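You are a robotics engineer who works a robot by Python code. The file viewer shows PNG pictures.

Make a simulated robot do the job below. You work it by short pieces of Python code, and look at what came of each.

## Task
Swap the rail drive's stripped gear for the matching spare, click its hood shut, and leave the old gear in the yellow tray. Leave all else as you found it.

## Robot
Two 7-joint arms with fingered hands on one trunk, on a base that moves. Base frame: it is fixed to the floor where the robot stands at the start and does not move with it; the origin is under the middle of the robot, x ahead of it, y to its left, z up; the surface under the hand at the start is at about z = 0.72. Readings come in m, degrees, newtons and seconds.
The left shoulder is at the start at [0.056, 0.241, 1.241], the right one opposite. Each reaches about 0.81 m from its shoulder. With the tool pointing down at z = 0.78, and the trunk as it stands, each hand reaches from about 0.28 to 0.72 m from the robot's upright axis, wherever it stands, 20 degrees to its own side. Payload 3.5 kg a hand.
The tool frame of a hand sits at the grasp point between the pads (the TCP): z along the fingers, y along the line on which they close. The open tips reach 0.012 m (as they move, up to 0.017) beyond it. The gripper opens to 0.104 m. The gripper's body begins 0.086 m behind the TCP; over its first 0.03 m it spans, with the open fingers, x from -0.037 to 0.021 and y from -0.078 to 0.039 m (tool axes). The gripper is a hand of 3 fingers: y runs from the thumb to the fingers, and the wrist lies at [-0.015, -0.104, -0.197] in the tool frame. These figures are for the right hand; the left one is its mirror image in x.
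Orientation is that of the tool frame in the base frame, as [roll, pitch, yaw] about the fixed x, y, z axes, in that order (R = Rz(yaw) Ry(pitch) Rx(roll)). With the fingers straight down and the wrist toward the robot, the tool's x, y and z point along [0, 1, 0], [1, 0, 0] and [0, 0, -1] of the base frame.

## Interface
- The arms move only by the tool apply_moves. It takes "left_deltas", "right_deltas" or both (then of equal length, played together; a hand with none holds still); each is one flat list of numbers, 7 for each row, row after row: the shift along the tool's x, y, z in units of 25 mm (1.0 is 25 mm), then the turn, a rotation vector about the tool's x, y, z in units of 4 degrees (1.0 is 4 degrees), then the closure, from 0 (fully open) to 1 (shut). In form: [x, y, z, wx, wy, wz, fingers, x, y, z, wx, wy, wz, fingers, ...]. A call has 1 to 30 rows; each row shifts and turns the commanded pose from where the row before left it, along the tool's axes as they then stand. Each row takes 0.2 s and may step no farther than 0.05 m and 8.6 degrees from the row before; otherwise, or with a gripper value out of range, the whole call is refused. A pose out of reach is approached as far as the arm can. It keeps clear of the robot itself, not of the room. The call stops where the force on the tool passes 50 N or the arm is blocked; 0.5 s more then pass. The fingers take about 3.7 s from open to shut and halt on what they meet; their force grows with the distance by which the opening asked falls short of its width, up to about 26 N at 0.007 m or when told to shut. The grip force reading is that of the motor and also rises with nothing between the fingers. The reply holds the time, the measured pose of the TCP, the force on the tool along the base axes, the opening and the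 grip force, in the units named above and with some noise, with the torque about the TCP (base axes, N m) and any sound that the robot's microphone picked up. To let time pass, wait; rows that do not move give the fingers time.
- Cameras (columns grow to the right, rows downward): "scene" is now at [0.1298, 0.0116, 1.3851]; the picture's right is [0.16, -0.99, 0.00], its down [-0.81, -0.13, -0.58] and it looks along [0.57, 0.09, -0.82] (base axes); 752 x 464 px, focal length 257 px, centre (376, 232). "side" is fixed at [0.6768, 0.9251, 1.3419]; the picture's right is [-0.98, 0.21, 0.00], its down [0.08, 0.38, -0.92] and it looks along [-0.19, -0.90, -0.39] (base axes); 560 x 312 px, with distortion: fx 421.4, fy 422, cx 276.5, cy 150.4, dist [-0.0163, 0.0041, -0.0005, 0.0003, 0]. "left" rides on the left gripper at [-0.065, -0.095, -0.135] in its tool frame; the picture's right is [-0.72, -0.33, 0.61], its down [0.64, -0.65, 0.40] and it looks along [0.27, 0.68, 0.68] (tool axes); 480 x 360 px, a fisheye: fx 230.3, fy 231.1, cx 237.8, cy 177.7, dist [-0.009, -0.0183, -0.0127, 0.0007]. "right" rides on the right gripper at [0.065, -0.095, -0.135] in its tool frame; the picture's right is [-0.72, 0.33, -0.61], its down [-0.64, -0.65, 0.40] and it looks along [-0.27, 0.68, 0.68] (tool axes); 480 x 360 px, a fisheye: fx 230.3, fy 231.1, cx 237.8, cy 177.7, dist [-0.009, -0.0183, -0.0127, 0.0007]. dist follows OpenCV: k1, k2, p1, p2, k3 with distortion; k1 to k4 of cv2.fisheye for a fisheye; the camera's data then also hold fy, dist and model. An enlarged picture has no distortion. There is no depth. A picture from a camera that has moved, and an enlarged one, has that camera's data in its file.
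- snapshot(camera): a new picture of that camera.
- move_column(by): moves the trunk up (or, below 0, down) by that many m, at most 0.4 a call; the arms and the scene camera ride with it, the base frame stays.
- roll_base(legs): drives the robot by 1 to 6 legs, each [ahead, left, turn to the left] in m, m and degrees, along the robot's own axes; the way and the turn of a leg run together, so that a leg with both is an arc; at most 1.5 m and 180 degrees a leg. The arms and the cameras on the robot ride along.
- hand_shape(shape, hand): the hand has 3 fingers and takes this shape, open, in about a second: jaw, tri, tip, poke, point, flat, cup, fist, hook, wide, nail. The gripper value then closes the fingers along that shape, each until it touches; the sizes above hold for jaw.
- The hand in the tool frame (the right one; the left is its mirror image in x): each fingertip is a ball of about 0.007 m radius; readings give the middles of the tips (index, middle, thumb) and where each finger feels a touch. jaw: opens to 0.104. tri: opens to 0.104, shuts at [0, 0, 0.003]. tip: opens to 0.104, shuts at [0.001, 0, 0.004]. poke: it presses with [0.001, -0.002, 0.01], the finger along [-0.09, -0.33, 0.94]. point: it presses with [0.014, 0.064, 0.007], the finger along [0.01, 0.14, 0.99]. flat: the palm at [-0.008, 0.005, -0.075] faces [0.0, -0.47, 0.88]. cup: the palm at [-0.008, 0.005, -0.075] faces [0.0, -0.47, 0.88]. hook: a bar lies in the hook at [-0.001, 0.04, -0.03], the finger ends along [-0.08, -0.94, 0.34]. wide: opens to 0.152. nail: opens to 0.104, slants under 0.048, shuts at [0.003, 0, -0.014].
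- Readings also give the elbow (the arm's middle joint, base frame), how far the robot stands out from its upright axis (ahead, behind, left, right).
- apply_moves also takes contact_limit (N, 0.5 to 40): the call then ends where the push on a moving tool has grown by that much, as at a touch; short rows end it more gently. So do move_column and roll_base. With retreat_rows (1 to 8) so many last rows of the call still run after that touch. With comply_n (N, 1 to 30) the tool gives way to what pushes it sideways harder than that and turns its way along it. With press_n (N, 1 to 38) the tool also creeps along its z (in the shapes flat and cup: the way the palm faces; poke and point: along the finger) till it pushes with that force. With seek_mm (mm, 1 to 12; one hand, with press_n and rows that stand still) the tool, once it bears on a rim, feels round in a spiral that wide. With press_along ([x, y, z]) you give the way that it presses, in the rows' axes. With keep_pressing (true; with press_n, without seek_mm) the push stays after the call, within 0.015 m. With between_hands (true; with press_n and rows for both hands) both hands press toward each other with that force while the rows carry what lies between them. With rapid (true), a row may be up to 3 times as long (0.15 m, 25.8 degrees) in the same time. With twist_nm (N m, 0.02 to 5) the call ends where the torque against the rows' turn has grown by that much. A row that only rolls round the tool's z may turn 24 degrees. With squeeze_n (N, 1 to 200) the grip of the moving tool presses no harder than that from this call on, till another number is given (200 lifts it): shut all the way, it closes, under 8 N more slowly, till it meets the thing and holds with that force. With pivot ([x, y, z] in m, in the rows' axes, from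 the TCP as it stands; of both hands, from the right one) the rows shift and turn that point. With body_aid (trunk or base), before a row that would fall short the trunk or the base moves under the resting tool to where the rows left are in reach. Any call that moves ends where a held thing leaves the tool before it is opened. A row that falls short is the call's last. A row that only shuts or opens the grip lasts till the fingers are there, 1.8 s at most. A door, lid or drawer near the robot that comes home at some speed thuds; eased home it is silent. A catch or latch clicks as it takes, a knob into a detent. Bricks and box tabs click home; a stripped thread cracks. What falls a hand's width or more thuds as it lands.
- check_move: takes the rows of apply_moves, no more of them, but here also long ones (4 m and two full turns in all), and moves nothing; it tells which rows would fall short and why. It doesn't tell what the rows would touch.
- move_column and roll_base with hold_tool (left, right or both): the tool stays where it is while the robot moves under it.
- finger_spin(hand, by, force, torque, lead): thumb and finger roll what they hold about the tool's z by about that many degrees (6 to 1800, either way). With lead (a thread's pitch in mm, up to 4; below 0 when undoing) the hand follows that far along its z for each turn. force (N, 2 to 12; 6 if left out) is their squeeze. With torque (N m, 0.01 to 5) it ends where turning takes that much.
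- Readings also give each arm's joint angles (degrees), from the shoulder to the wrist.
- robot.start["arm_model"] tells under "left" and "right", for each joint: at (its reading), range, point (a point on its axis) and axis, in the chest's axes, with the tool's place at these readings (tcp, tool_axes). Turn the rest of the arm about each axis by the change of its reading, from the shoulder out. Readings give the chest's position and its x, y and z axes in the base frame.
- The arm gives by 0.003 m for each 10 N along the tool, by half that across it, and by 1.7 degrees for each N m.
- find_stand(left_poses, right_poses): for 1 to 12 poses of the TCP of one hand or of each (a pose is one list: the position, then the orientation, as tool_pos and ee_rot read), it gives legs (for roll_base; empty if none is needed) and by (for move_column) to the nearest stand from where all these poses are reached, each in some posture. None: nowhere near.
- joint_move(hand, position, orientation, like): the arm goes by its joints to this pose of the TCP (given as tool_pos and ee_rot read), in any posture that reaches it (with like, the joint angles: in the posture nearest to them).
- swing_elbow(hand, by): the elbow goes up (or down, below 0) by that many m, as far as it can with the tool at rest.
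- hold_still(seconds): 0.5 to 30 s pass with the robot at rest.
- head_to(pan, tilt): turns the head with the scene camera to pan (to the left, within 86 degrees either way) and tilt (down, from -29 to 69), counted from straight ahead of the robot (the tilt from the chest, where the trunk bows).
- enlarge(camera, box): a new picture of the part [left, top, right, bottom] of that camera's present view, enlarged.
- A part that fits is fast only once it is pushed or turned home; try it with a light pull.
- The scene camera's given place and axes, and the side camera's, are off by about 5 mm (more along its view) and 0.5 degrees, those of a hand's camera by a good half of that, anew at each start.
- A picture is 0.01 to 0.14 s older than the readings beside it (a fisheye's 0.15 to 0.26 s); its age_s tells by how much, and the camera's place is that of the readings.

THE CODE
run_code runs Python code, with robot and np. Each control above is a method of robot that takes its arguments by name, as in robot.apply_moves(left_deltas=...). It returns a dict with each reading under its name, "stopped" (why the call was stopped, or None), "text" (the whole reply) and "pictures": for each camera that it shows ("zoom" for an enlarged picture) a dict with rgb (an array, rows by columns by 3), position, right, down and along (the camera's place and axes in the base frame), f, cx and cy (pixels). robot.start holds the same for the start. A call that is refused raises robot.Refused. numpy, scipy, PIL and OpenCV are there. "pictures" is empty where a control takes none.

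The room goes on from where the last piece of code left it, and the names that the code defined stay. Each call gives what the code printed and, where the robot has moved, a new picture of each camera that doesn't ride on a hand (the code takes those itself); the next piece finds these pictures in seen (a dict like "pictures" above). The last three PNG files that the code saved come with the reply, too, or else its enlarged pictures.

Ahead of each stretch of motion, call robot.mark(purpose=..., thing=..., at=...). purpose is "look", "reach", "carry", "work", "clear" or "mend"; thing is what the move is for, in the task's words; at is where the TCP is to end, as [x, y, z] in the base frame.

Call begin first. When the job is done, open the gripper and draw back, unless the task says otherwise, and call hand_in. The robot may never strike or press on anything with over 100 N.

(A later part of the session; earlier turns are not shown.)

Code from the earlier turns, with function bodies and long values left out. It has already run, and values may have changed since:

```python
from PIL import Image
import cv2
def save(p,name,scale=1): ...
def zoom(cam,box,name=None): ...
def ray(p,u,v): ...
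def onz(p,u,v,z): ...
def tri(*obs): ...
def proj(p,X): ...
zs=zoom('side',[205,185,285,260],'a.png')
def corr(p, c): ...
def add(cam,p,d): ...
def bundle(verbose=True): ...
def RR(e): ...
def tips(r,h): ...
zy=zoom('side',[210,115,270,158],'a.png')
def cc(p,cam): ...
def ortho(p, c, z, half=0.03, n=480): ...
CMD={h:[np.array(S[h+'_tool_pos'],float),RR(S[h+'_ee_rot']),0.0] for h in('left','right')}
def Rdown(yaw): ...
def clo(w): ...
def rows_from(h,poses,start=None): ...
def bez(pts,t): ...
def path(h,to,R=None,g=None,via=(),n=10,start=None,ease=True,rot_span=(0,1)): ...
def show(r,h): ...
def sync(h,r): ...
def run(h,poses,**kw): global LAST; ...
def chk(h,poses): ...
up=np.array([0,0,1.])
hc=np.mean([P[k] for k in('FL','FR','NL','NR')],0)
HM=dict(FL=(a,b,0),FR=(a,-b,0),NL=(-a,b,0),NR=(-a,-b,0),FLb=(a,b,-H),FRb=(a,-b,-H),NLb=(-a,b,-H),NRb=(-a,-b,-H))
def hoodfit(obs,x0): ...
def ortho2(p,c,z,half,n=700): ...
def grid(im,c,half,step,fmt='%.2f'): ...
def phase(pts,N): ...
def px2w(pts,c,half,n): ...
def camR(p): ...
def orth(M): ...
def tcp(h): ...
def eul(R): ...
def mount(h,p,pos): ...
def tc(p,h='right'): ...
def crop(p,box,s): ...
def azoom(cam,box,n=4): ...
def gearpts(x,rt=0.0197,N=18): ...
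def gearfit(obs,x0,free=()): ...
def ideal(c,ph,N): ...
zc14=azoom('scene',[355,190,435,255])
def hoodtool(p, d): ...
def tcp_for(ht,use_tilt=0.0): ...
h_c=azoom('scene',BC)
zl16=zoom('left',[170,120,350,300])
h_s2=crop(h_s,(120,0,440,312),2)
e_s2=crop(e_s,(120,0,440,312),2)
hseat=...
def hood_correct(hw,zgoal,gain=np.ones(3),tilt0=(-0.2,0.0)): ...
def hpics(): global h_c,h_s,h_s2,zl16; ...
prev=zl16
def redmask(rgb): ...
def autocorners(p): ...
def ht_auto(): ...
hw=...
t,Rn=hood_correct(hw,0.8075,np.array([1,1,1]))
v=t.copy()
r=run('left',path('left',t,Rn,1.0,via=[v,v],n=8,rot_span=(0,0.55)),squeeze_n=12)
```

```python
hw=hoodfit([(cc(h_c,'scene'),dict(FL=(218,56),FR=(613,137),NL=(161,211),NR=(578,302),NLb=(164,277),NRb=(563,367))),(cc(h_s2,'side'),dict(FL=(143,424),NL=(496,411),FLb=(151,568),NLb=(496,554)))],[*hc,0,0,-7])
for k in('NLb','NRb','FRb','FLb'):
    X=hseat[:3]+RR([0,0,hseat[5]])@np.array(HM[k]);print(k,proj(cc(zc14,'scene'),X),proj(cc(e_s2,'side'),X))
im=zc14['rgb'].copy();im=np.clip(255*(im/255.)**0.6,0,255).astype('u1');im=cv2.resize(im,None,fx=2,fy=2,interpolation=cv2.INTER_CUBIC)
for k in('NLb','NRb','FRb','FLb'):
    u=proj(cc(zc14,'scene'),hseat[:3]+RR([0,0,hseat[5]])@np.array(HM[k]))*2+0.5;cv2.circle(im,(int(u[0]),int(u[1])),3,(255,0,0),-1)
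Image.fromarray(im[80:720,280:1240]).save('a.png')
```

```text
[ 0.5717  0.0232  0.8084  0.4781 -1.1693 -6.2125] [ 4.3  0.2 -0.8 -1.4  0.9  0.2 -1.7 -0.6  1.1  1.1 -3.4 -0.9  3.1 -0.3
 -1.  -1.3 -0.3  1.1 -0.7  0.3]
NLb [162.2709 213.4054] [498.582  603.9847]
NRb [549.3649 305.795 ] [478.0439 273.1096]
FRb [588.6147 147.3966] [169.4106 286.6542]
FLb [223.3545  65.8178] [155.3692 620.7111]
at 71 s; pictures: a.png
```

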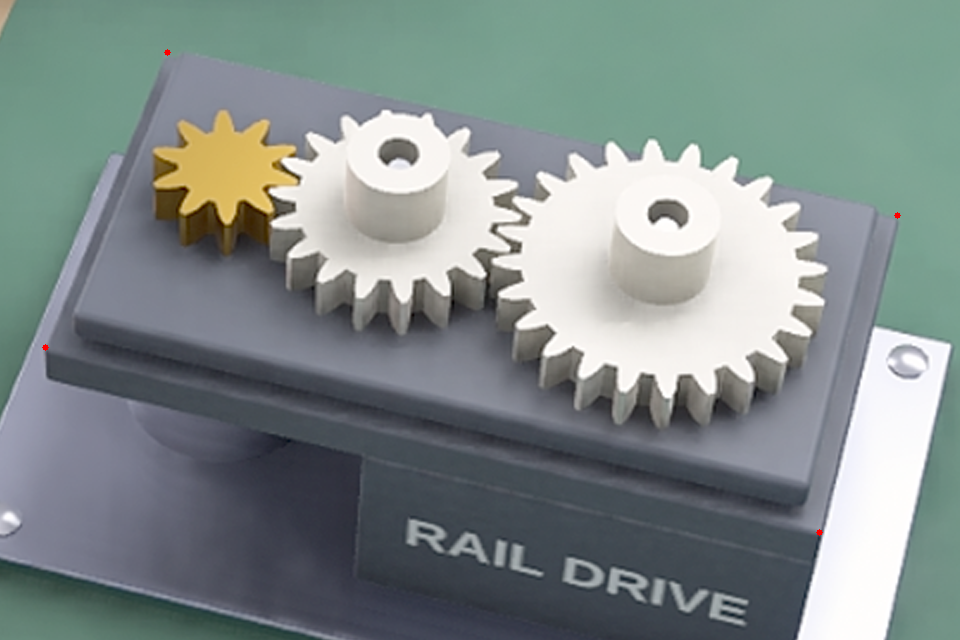

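```python
hw2=hw.copy();hw2[5]+=0.2
t,Rn=hood_correct(hw2,0.8055);print(t,eul(Rn))
robot.mark(purpose='work',thing="rail drive's hood",at=(t-0.008*up).tolist())
ps=path('left',t,Rn,1.0,n=2,ease=False)+[(t-dz*up,Rn,1.0) for dz in(0.002,0.004,0.006,0.008,0.0095)]
r=run('left',ps,contact_limit=5)
ht_auto();hpics()
```

```text
[0.5737 0.0227 0.8182] [-179.0292    1.5869   77.8019]
t 73.0 stopped: None
   left_tool_pos: [0.5717, 0.0232, 0.8125]
   left_ee_rot: [-179.2, 1.5, 77.7]
   left_wrist_force: [2.2, -0.8, 3.8]
   left_torque: [0.01, -0.03, 0.01]
   left_width: 0.014
   left_grasp_force: 11.9
   left_shape: jaw
   left_fingertips: [[-0.007, 0.0121, 0.0032], [0.0123, 0.0098, 0.0023], [0.0003, -0.0152, 0.0031]]
   left_touch: [[-0.0059, 0.0068, 0.0037], [0.0106, 0.0053, 0.0029], [0.0014, -0.0103, 0.0025]]
   left_joint angles: [65.7, 13.3, -53.0, 102.2, 25.5, -93.4, 46.6]
   left_elbow: [0.3513, 0.2846, 0.8944]
   left joints allow a turn about the tool's z of: [130.0, -40.0]
   robot x, y, heading: [-0.0006, -0.0023, -0.2]
   chest position: [0.0935, -0.0006, 1.074]
   cmd [0.5737 0.0227 0.8087] [-179.0292    1.5869   77.8019]
[-0.0013  0.0029 -0.0135  1.685  -1.8501  4.7962] [ 0.  -0.5 -0.3  0.4  0.3 -0.3  0.   0.4]
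at 73 s; pictures: scene, side, a.png, b.png, c.png
```

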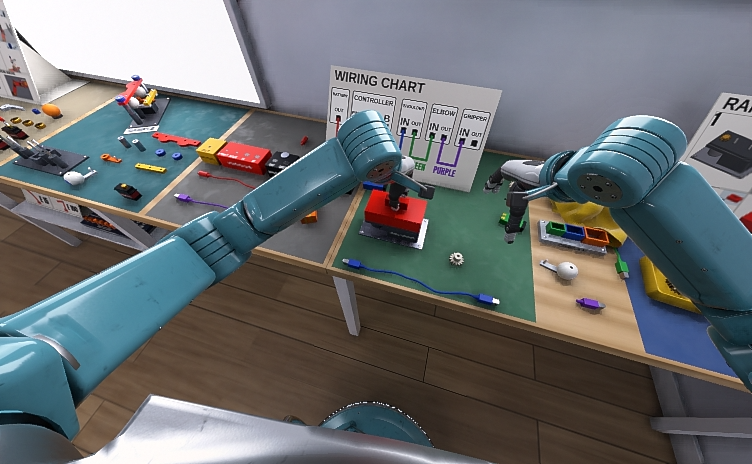

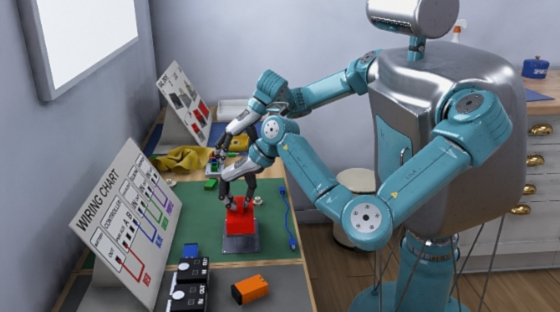

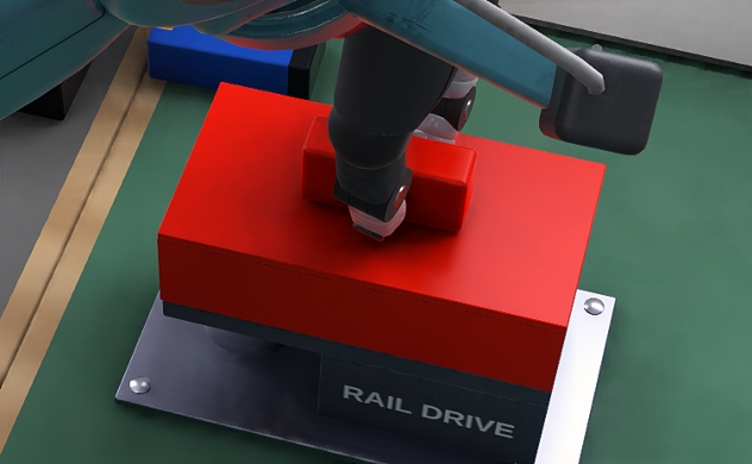

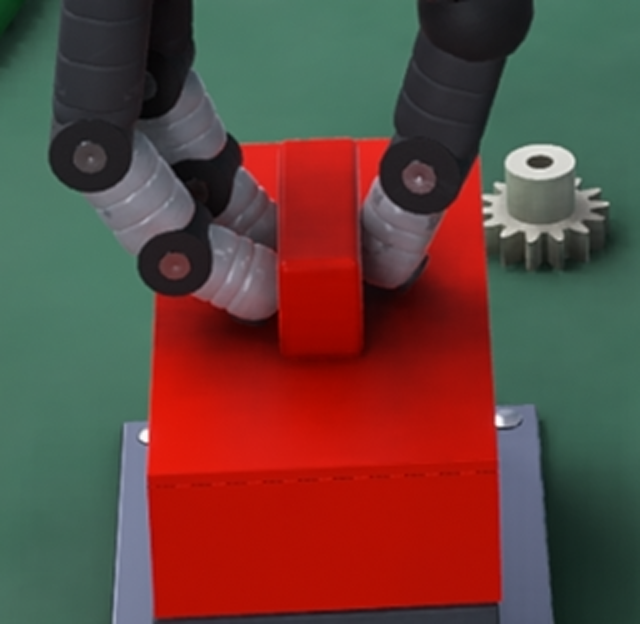

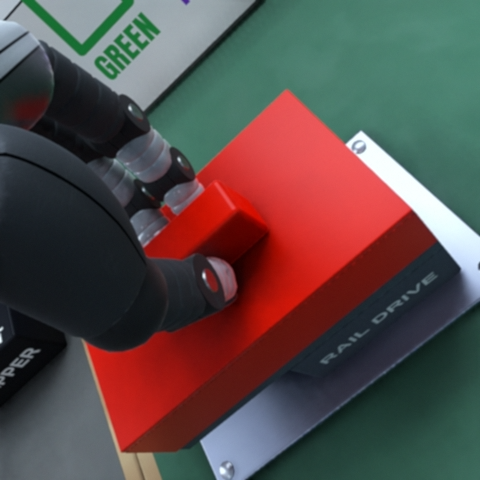

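```python
hw=hoodfit([(cc(h_c,'scene'),dict(FL=(220,82),FR=(606,166),NL=(158,233),NR=(567,326),NLb=(161,298),NRb=(553,390))),(cc(h_s2,'side'),dict(FL=(147,475),NL=(497,461),FLb=(155,618),NLb=(501,602)))],[*hc,0,0,-7])
p0=CMD['left'][0].copy()+np.array([0.0003,0,0])
r=run('left',[(p0-dz*up,Rn,1.0) for dz in np.arange(1,9)*0.001],contact_limit=18)
hpics()
```

```text
[ 0.5707  0.0239  0.7981 -0.0379 -0.2279 -7.2468] [ 2.1  0.3 -1.1 -2.1  0.8  0.2 -1.4  0.1  1.6  1.5 -2.8  0.5  1.6  0.2
 -0.8 -1.5  1.   0.4 -1.9  0. ]
t 74.9 stopped: None
   left_tool_pos: [0.5724, 0.022, 0.81]
   left_ee_rot: [-179.4, 1.7, 77.6]
   left_wrist_force: [-0.1, 2.3, 14.5]
   left_torque: [0.01, 0.16, -0.05]
   left_width: 0.0144
   left_grasp_force: 11.9
   left_shape: jaw
   left_fingertips: [[-0.0059, 0.0114, 0.003], [0.0121, 0.0092, 0.0029], [0.0004, -0.0156, 0.0028]]
   left_touch: [[-0.0062, 0.0063, 0.0038], [0.0102, 0.004, 0.0033], [0.0003, -0.0128, 0.006]]
   left_joint angles: [65.5, 13.2, -53.0, 101.6, 25.1, -92.8, 46.5]
   left_elbow: [0.3519, 0.289, 0.8917]
   left joints allow a turn about the tool's z of: [130.0, -40.0]
   robot x, y, heading: [-0.0006, -0.0023, -0.2]
   chest position: [0.0927, -0.0002, 1.0753]
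   heard: snap
   cmd [0.574  0.0227 0.8007] [-179.0292    1.5869   77.8019]
at 75 s; pictures: scene, side, a.png, b.png, c.png
```

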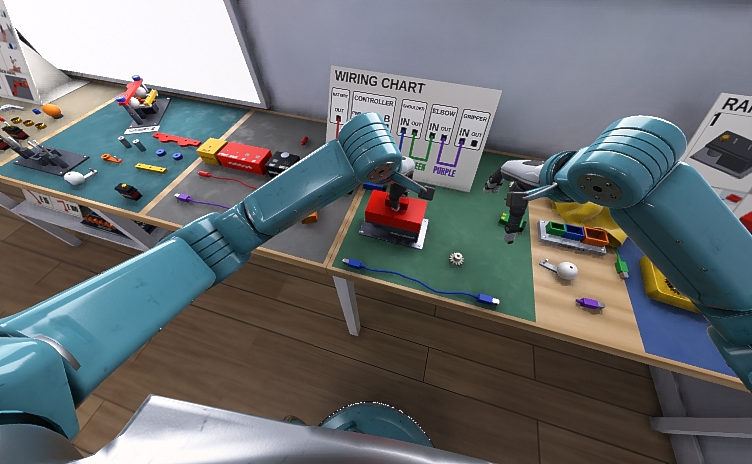

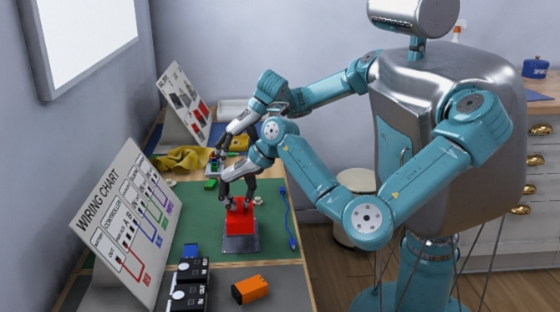

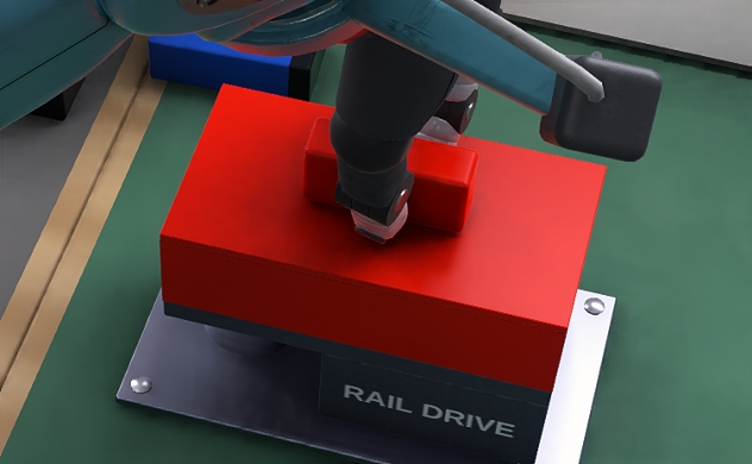

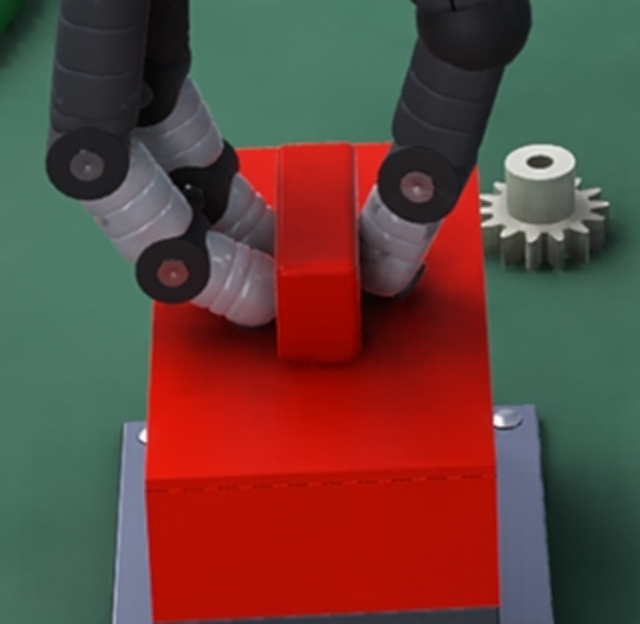

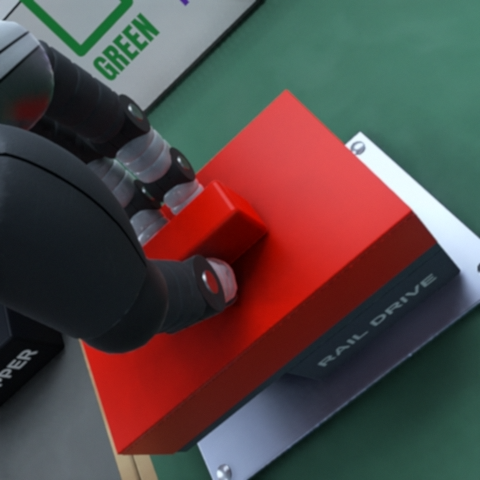

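```python
t=CMD['left'][0].copy();t[2]=0.8135
robot.mark(purpose='work',thing="rail drive's hood",at=t.tolist())
prev=h_s2
r=run('left',path('left',t,Rn,1.0,n=5)+[(t,Rn,1.0)]*2)
hpics()
```

```text
t 76.4 stopped: None
   left_tool_pos: [0.5727, 0.0213, 0.8108]
   left_ee_rot: [-179.1, 1.4, 77.7]
   left_wrist_force: [0.9, -1.2, -6.3]
   left_mean force: [1.45, -1.01, -5.16]
   left_torque: [0.0, -0.04, -0.02]
   left_width: 0.0137
   left_grasp_force: 12.0
   left_shape: jaw
   left_fingertips: [[-0.0067, 0.0125, 0.0026], [0.0122, 0.0102, 0.0022], [0.0002, -0.0145, 0.0017]]
   left_touch: [[-0.0056, 0.0075, 0.0027], [0.0111, 0.0047, 0.0039], [0.001, -0.0098, 0.0021]]
   left_joint angles: [65.8, 13.0, -52.8, 101.9, 25.5, -93.7, 46.4]
   left_elbow: [0.3562, 0.2877, 0.8935]
   left joints allow a turn about the tool's z of: [130.0, -40.0]
   robot x, y, heading: [-0.0006, -0.0023, -0.2]
   chest position: [0.0938, 0.0006, 1.0735]
   cmd [0.574  0.0227 0.8135] [-179.0292    1.5869   77.8019]
at 76 s; pictures: scene, side, a.png, b.png, c.png
```

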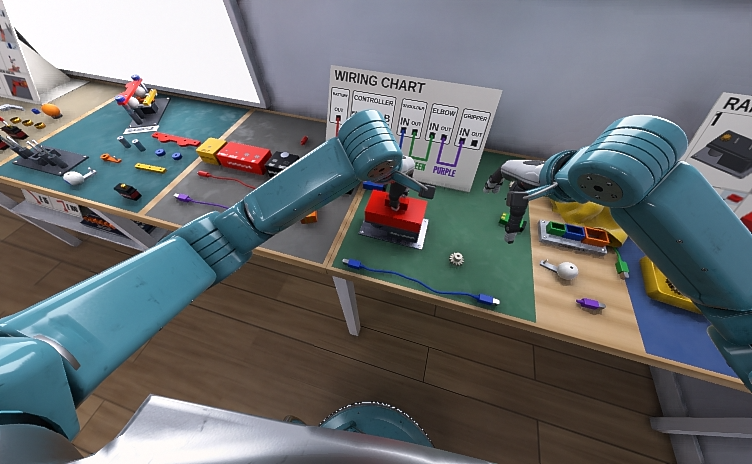

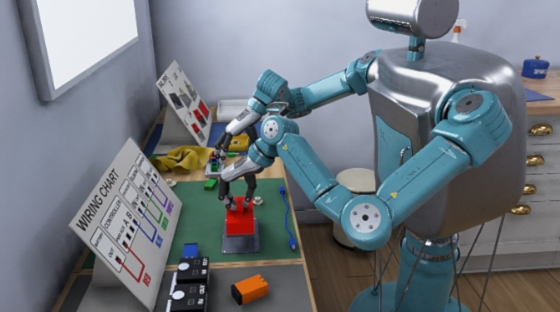

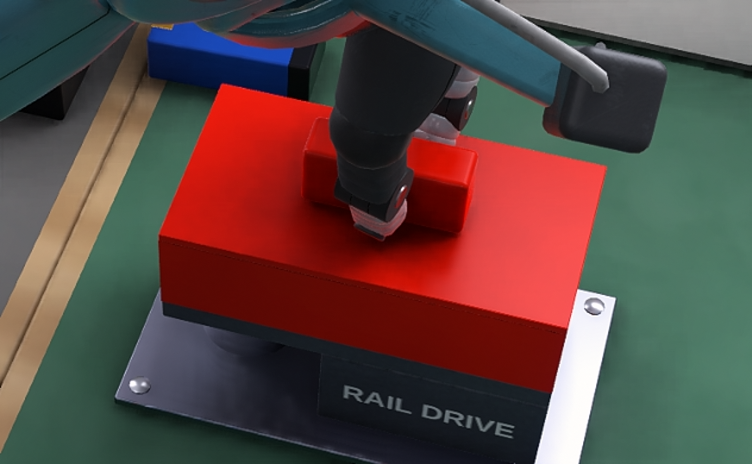

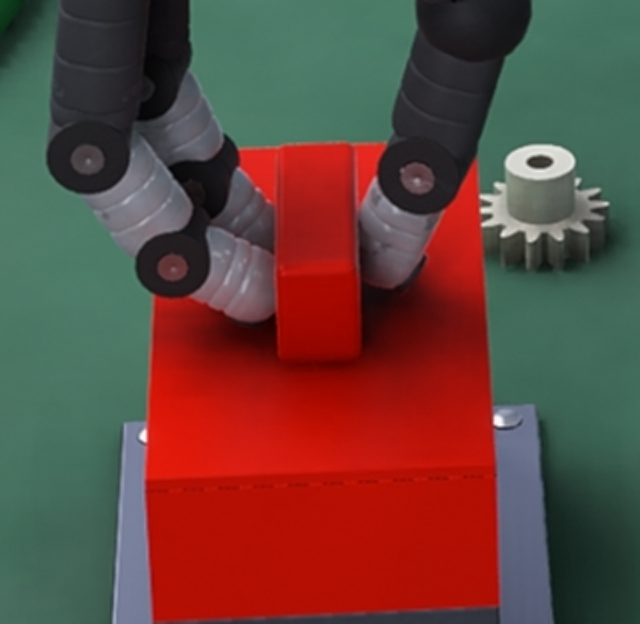

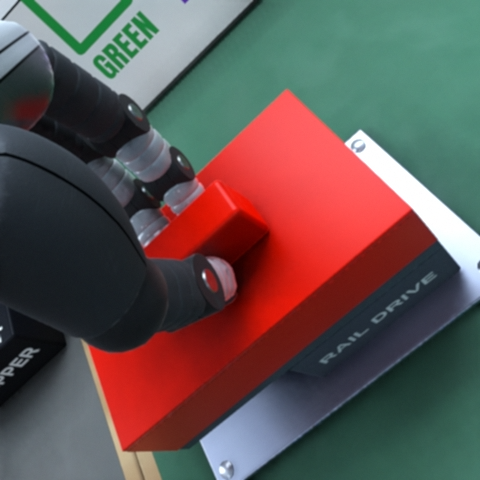

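```python
WL=np.array([0.54,0.21,0.88]);p0=CMD['left'][0].copy()
pw=path('left',WL,Rdown(82),0.0,via=[p0+0.07*up,p0+0.075*up],n=12,rot_span=(0.2,1))
ps=[(p0,Rn,clo(0.034))]+[(p,R,clo(0.034) if i<2 else 0.0) for i,(p,R,g) in enumerate(pw)]
c=chk('left',ps)
if 'every row is in reach' in c['text']:
    robot.mark(purpose='clear',thing="rail drive's hood",at=WL.tolist())
    r=run('left',ps)
    f1=zoom('side',[205,185,285,260]);f2=zoom('side',[210,115,270,158])
    Image.fromarray(np.vstack([np.hstack([zs['rgb'],f1['rgb']]),np.hstack([zy['rgb'],f2['rgb']])])).save('a.png')
    zoom('scene',[290,160,530,315],'b.png')
    pr=tcp('right')[2];save(pr,'c.png',2)
```

```text
every row is in reach
left fingertips at the last pose, as now bent (base frame): [[0.549, 0.201, 0.877], [0.55, 0.22, 0.877], [0.524, 0.211, 0.878]]
t 81.3 stopped: None
   left_tool_pos: [0.5394, 0.2071, 0.8797]
   left_ee_rot: [179.7, 0.1, 81.9]
   left_wrist_force: [0.2, -0.2, 0.2]
   left_torque: [0.0, 0.0, -0.02]
   left_width: 0.0976
   left_grasp_force: 0.2
   left_shape: jaw
   left_fingertips: [[-0.0062, 0.058, 0.0026], [0.0104, 0.058, 0.004], [-0.0002, -0.06, 0.0009]]
   left_joint angles: [62.5, 42.8, -35.6, 123.7, 45.0, -97.8, 42.4]
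   left_elbow: [0.2984, 0.4305, 0.9292]
   left joints allow a turn about the tool's z of: [210.0, -140.0]
   robot x, y, heading: [-0.0006, -0.0023, -0.2]
   chest position: [0.0934, 0.0006, 1.0736]
   cmd [0.54 0.21 0.88] [180.   0.  82.]
at 83 s; pictures: scene, side, a.png, b.png, c.png
```

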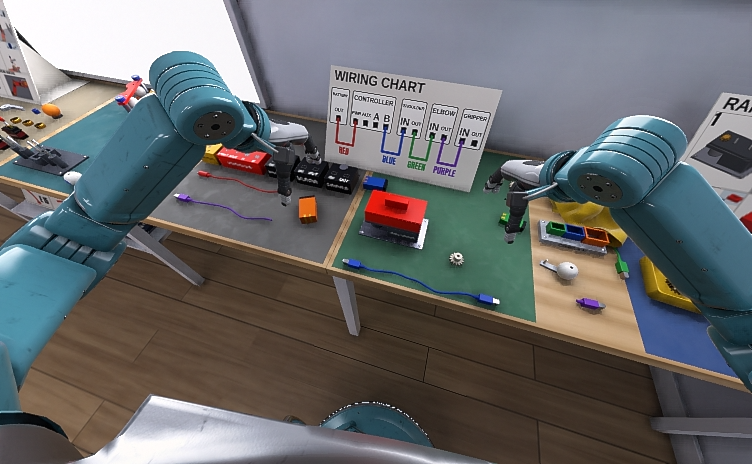

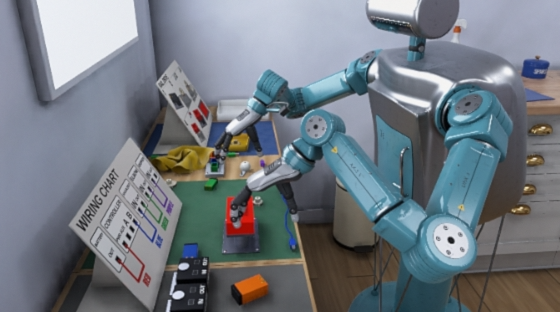

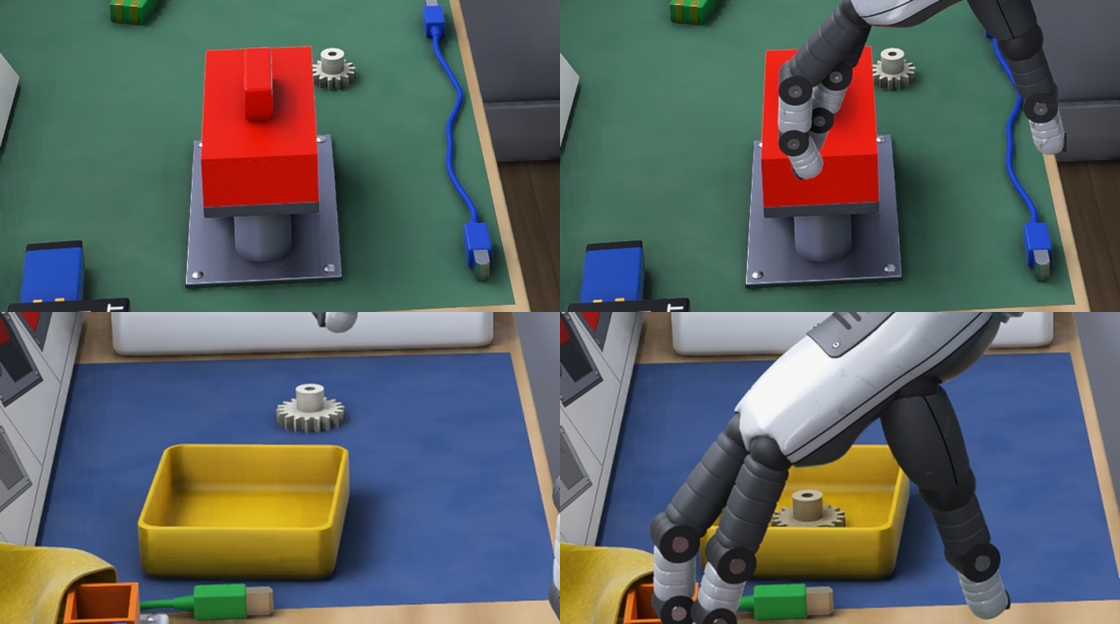

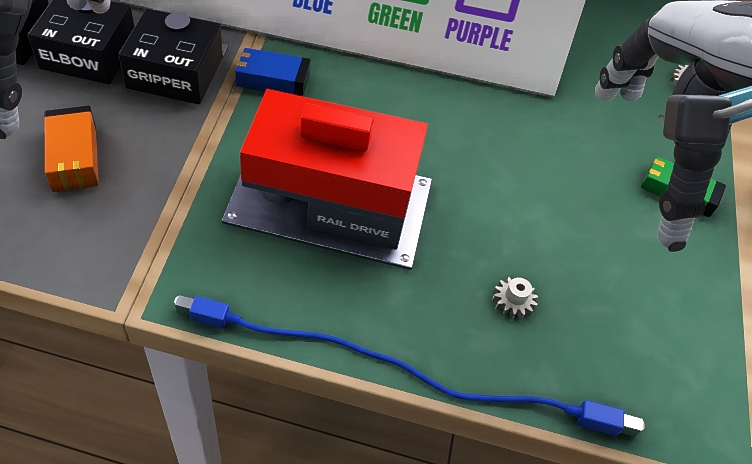

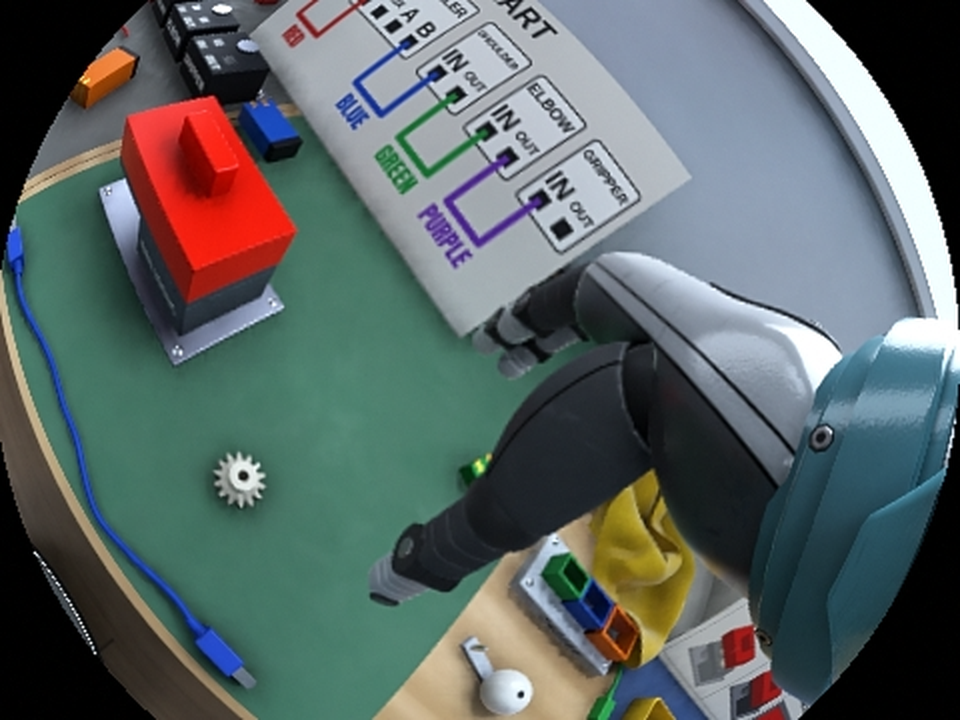

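Request:
hand_in()

```text
Handed in.
```

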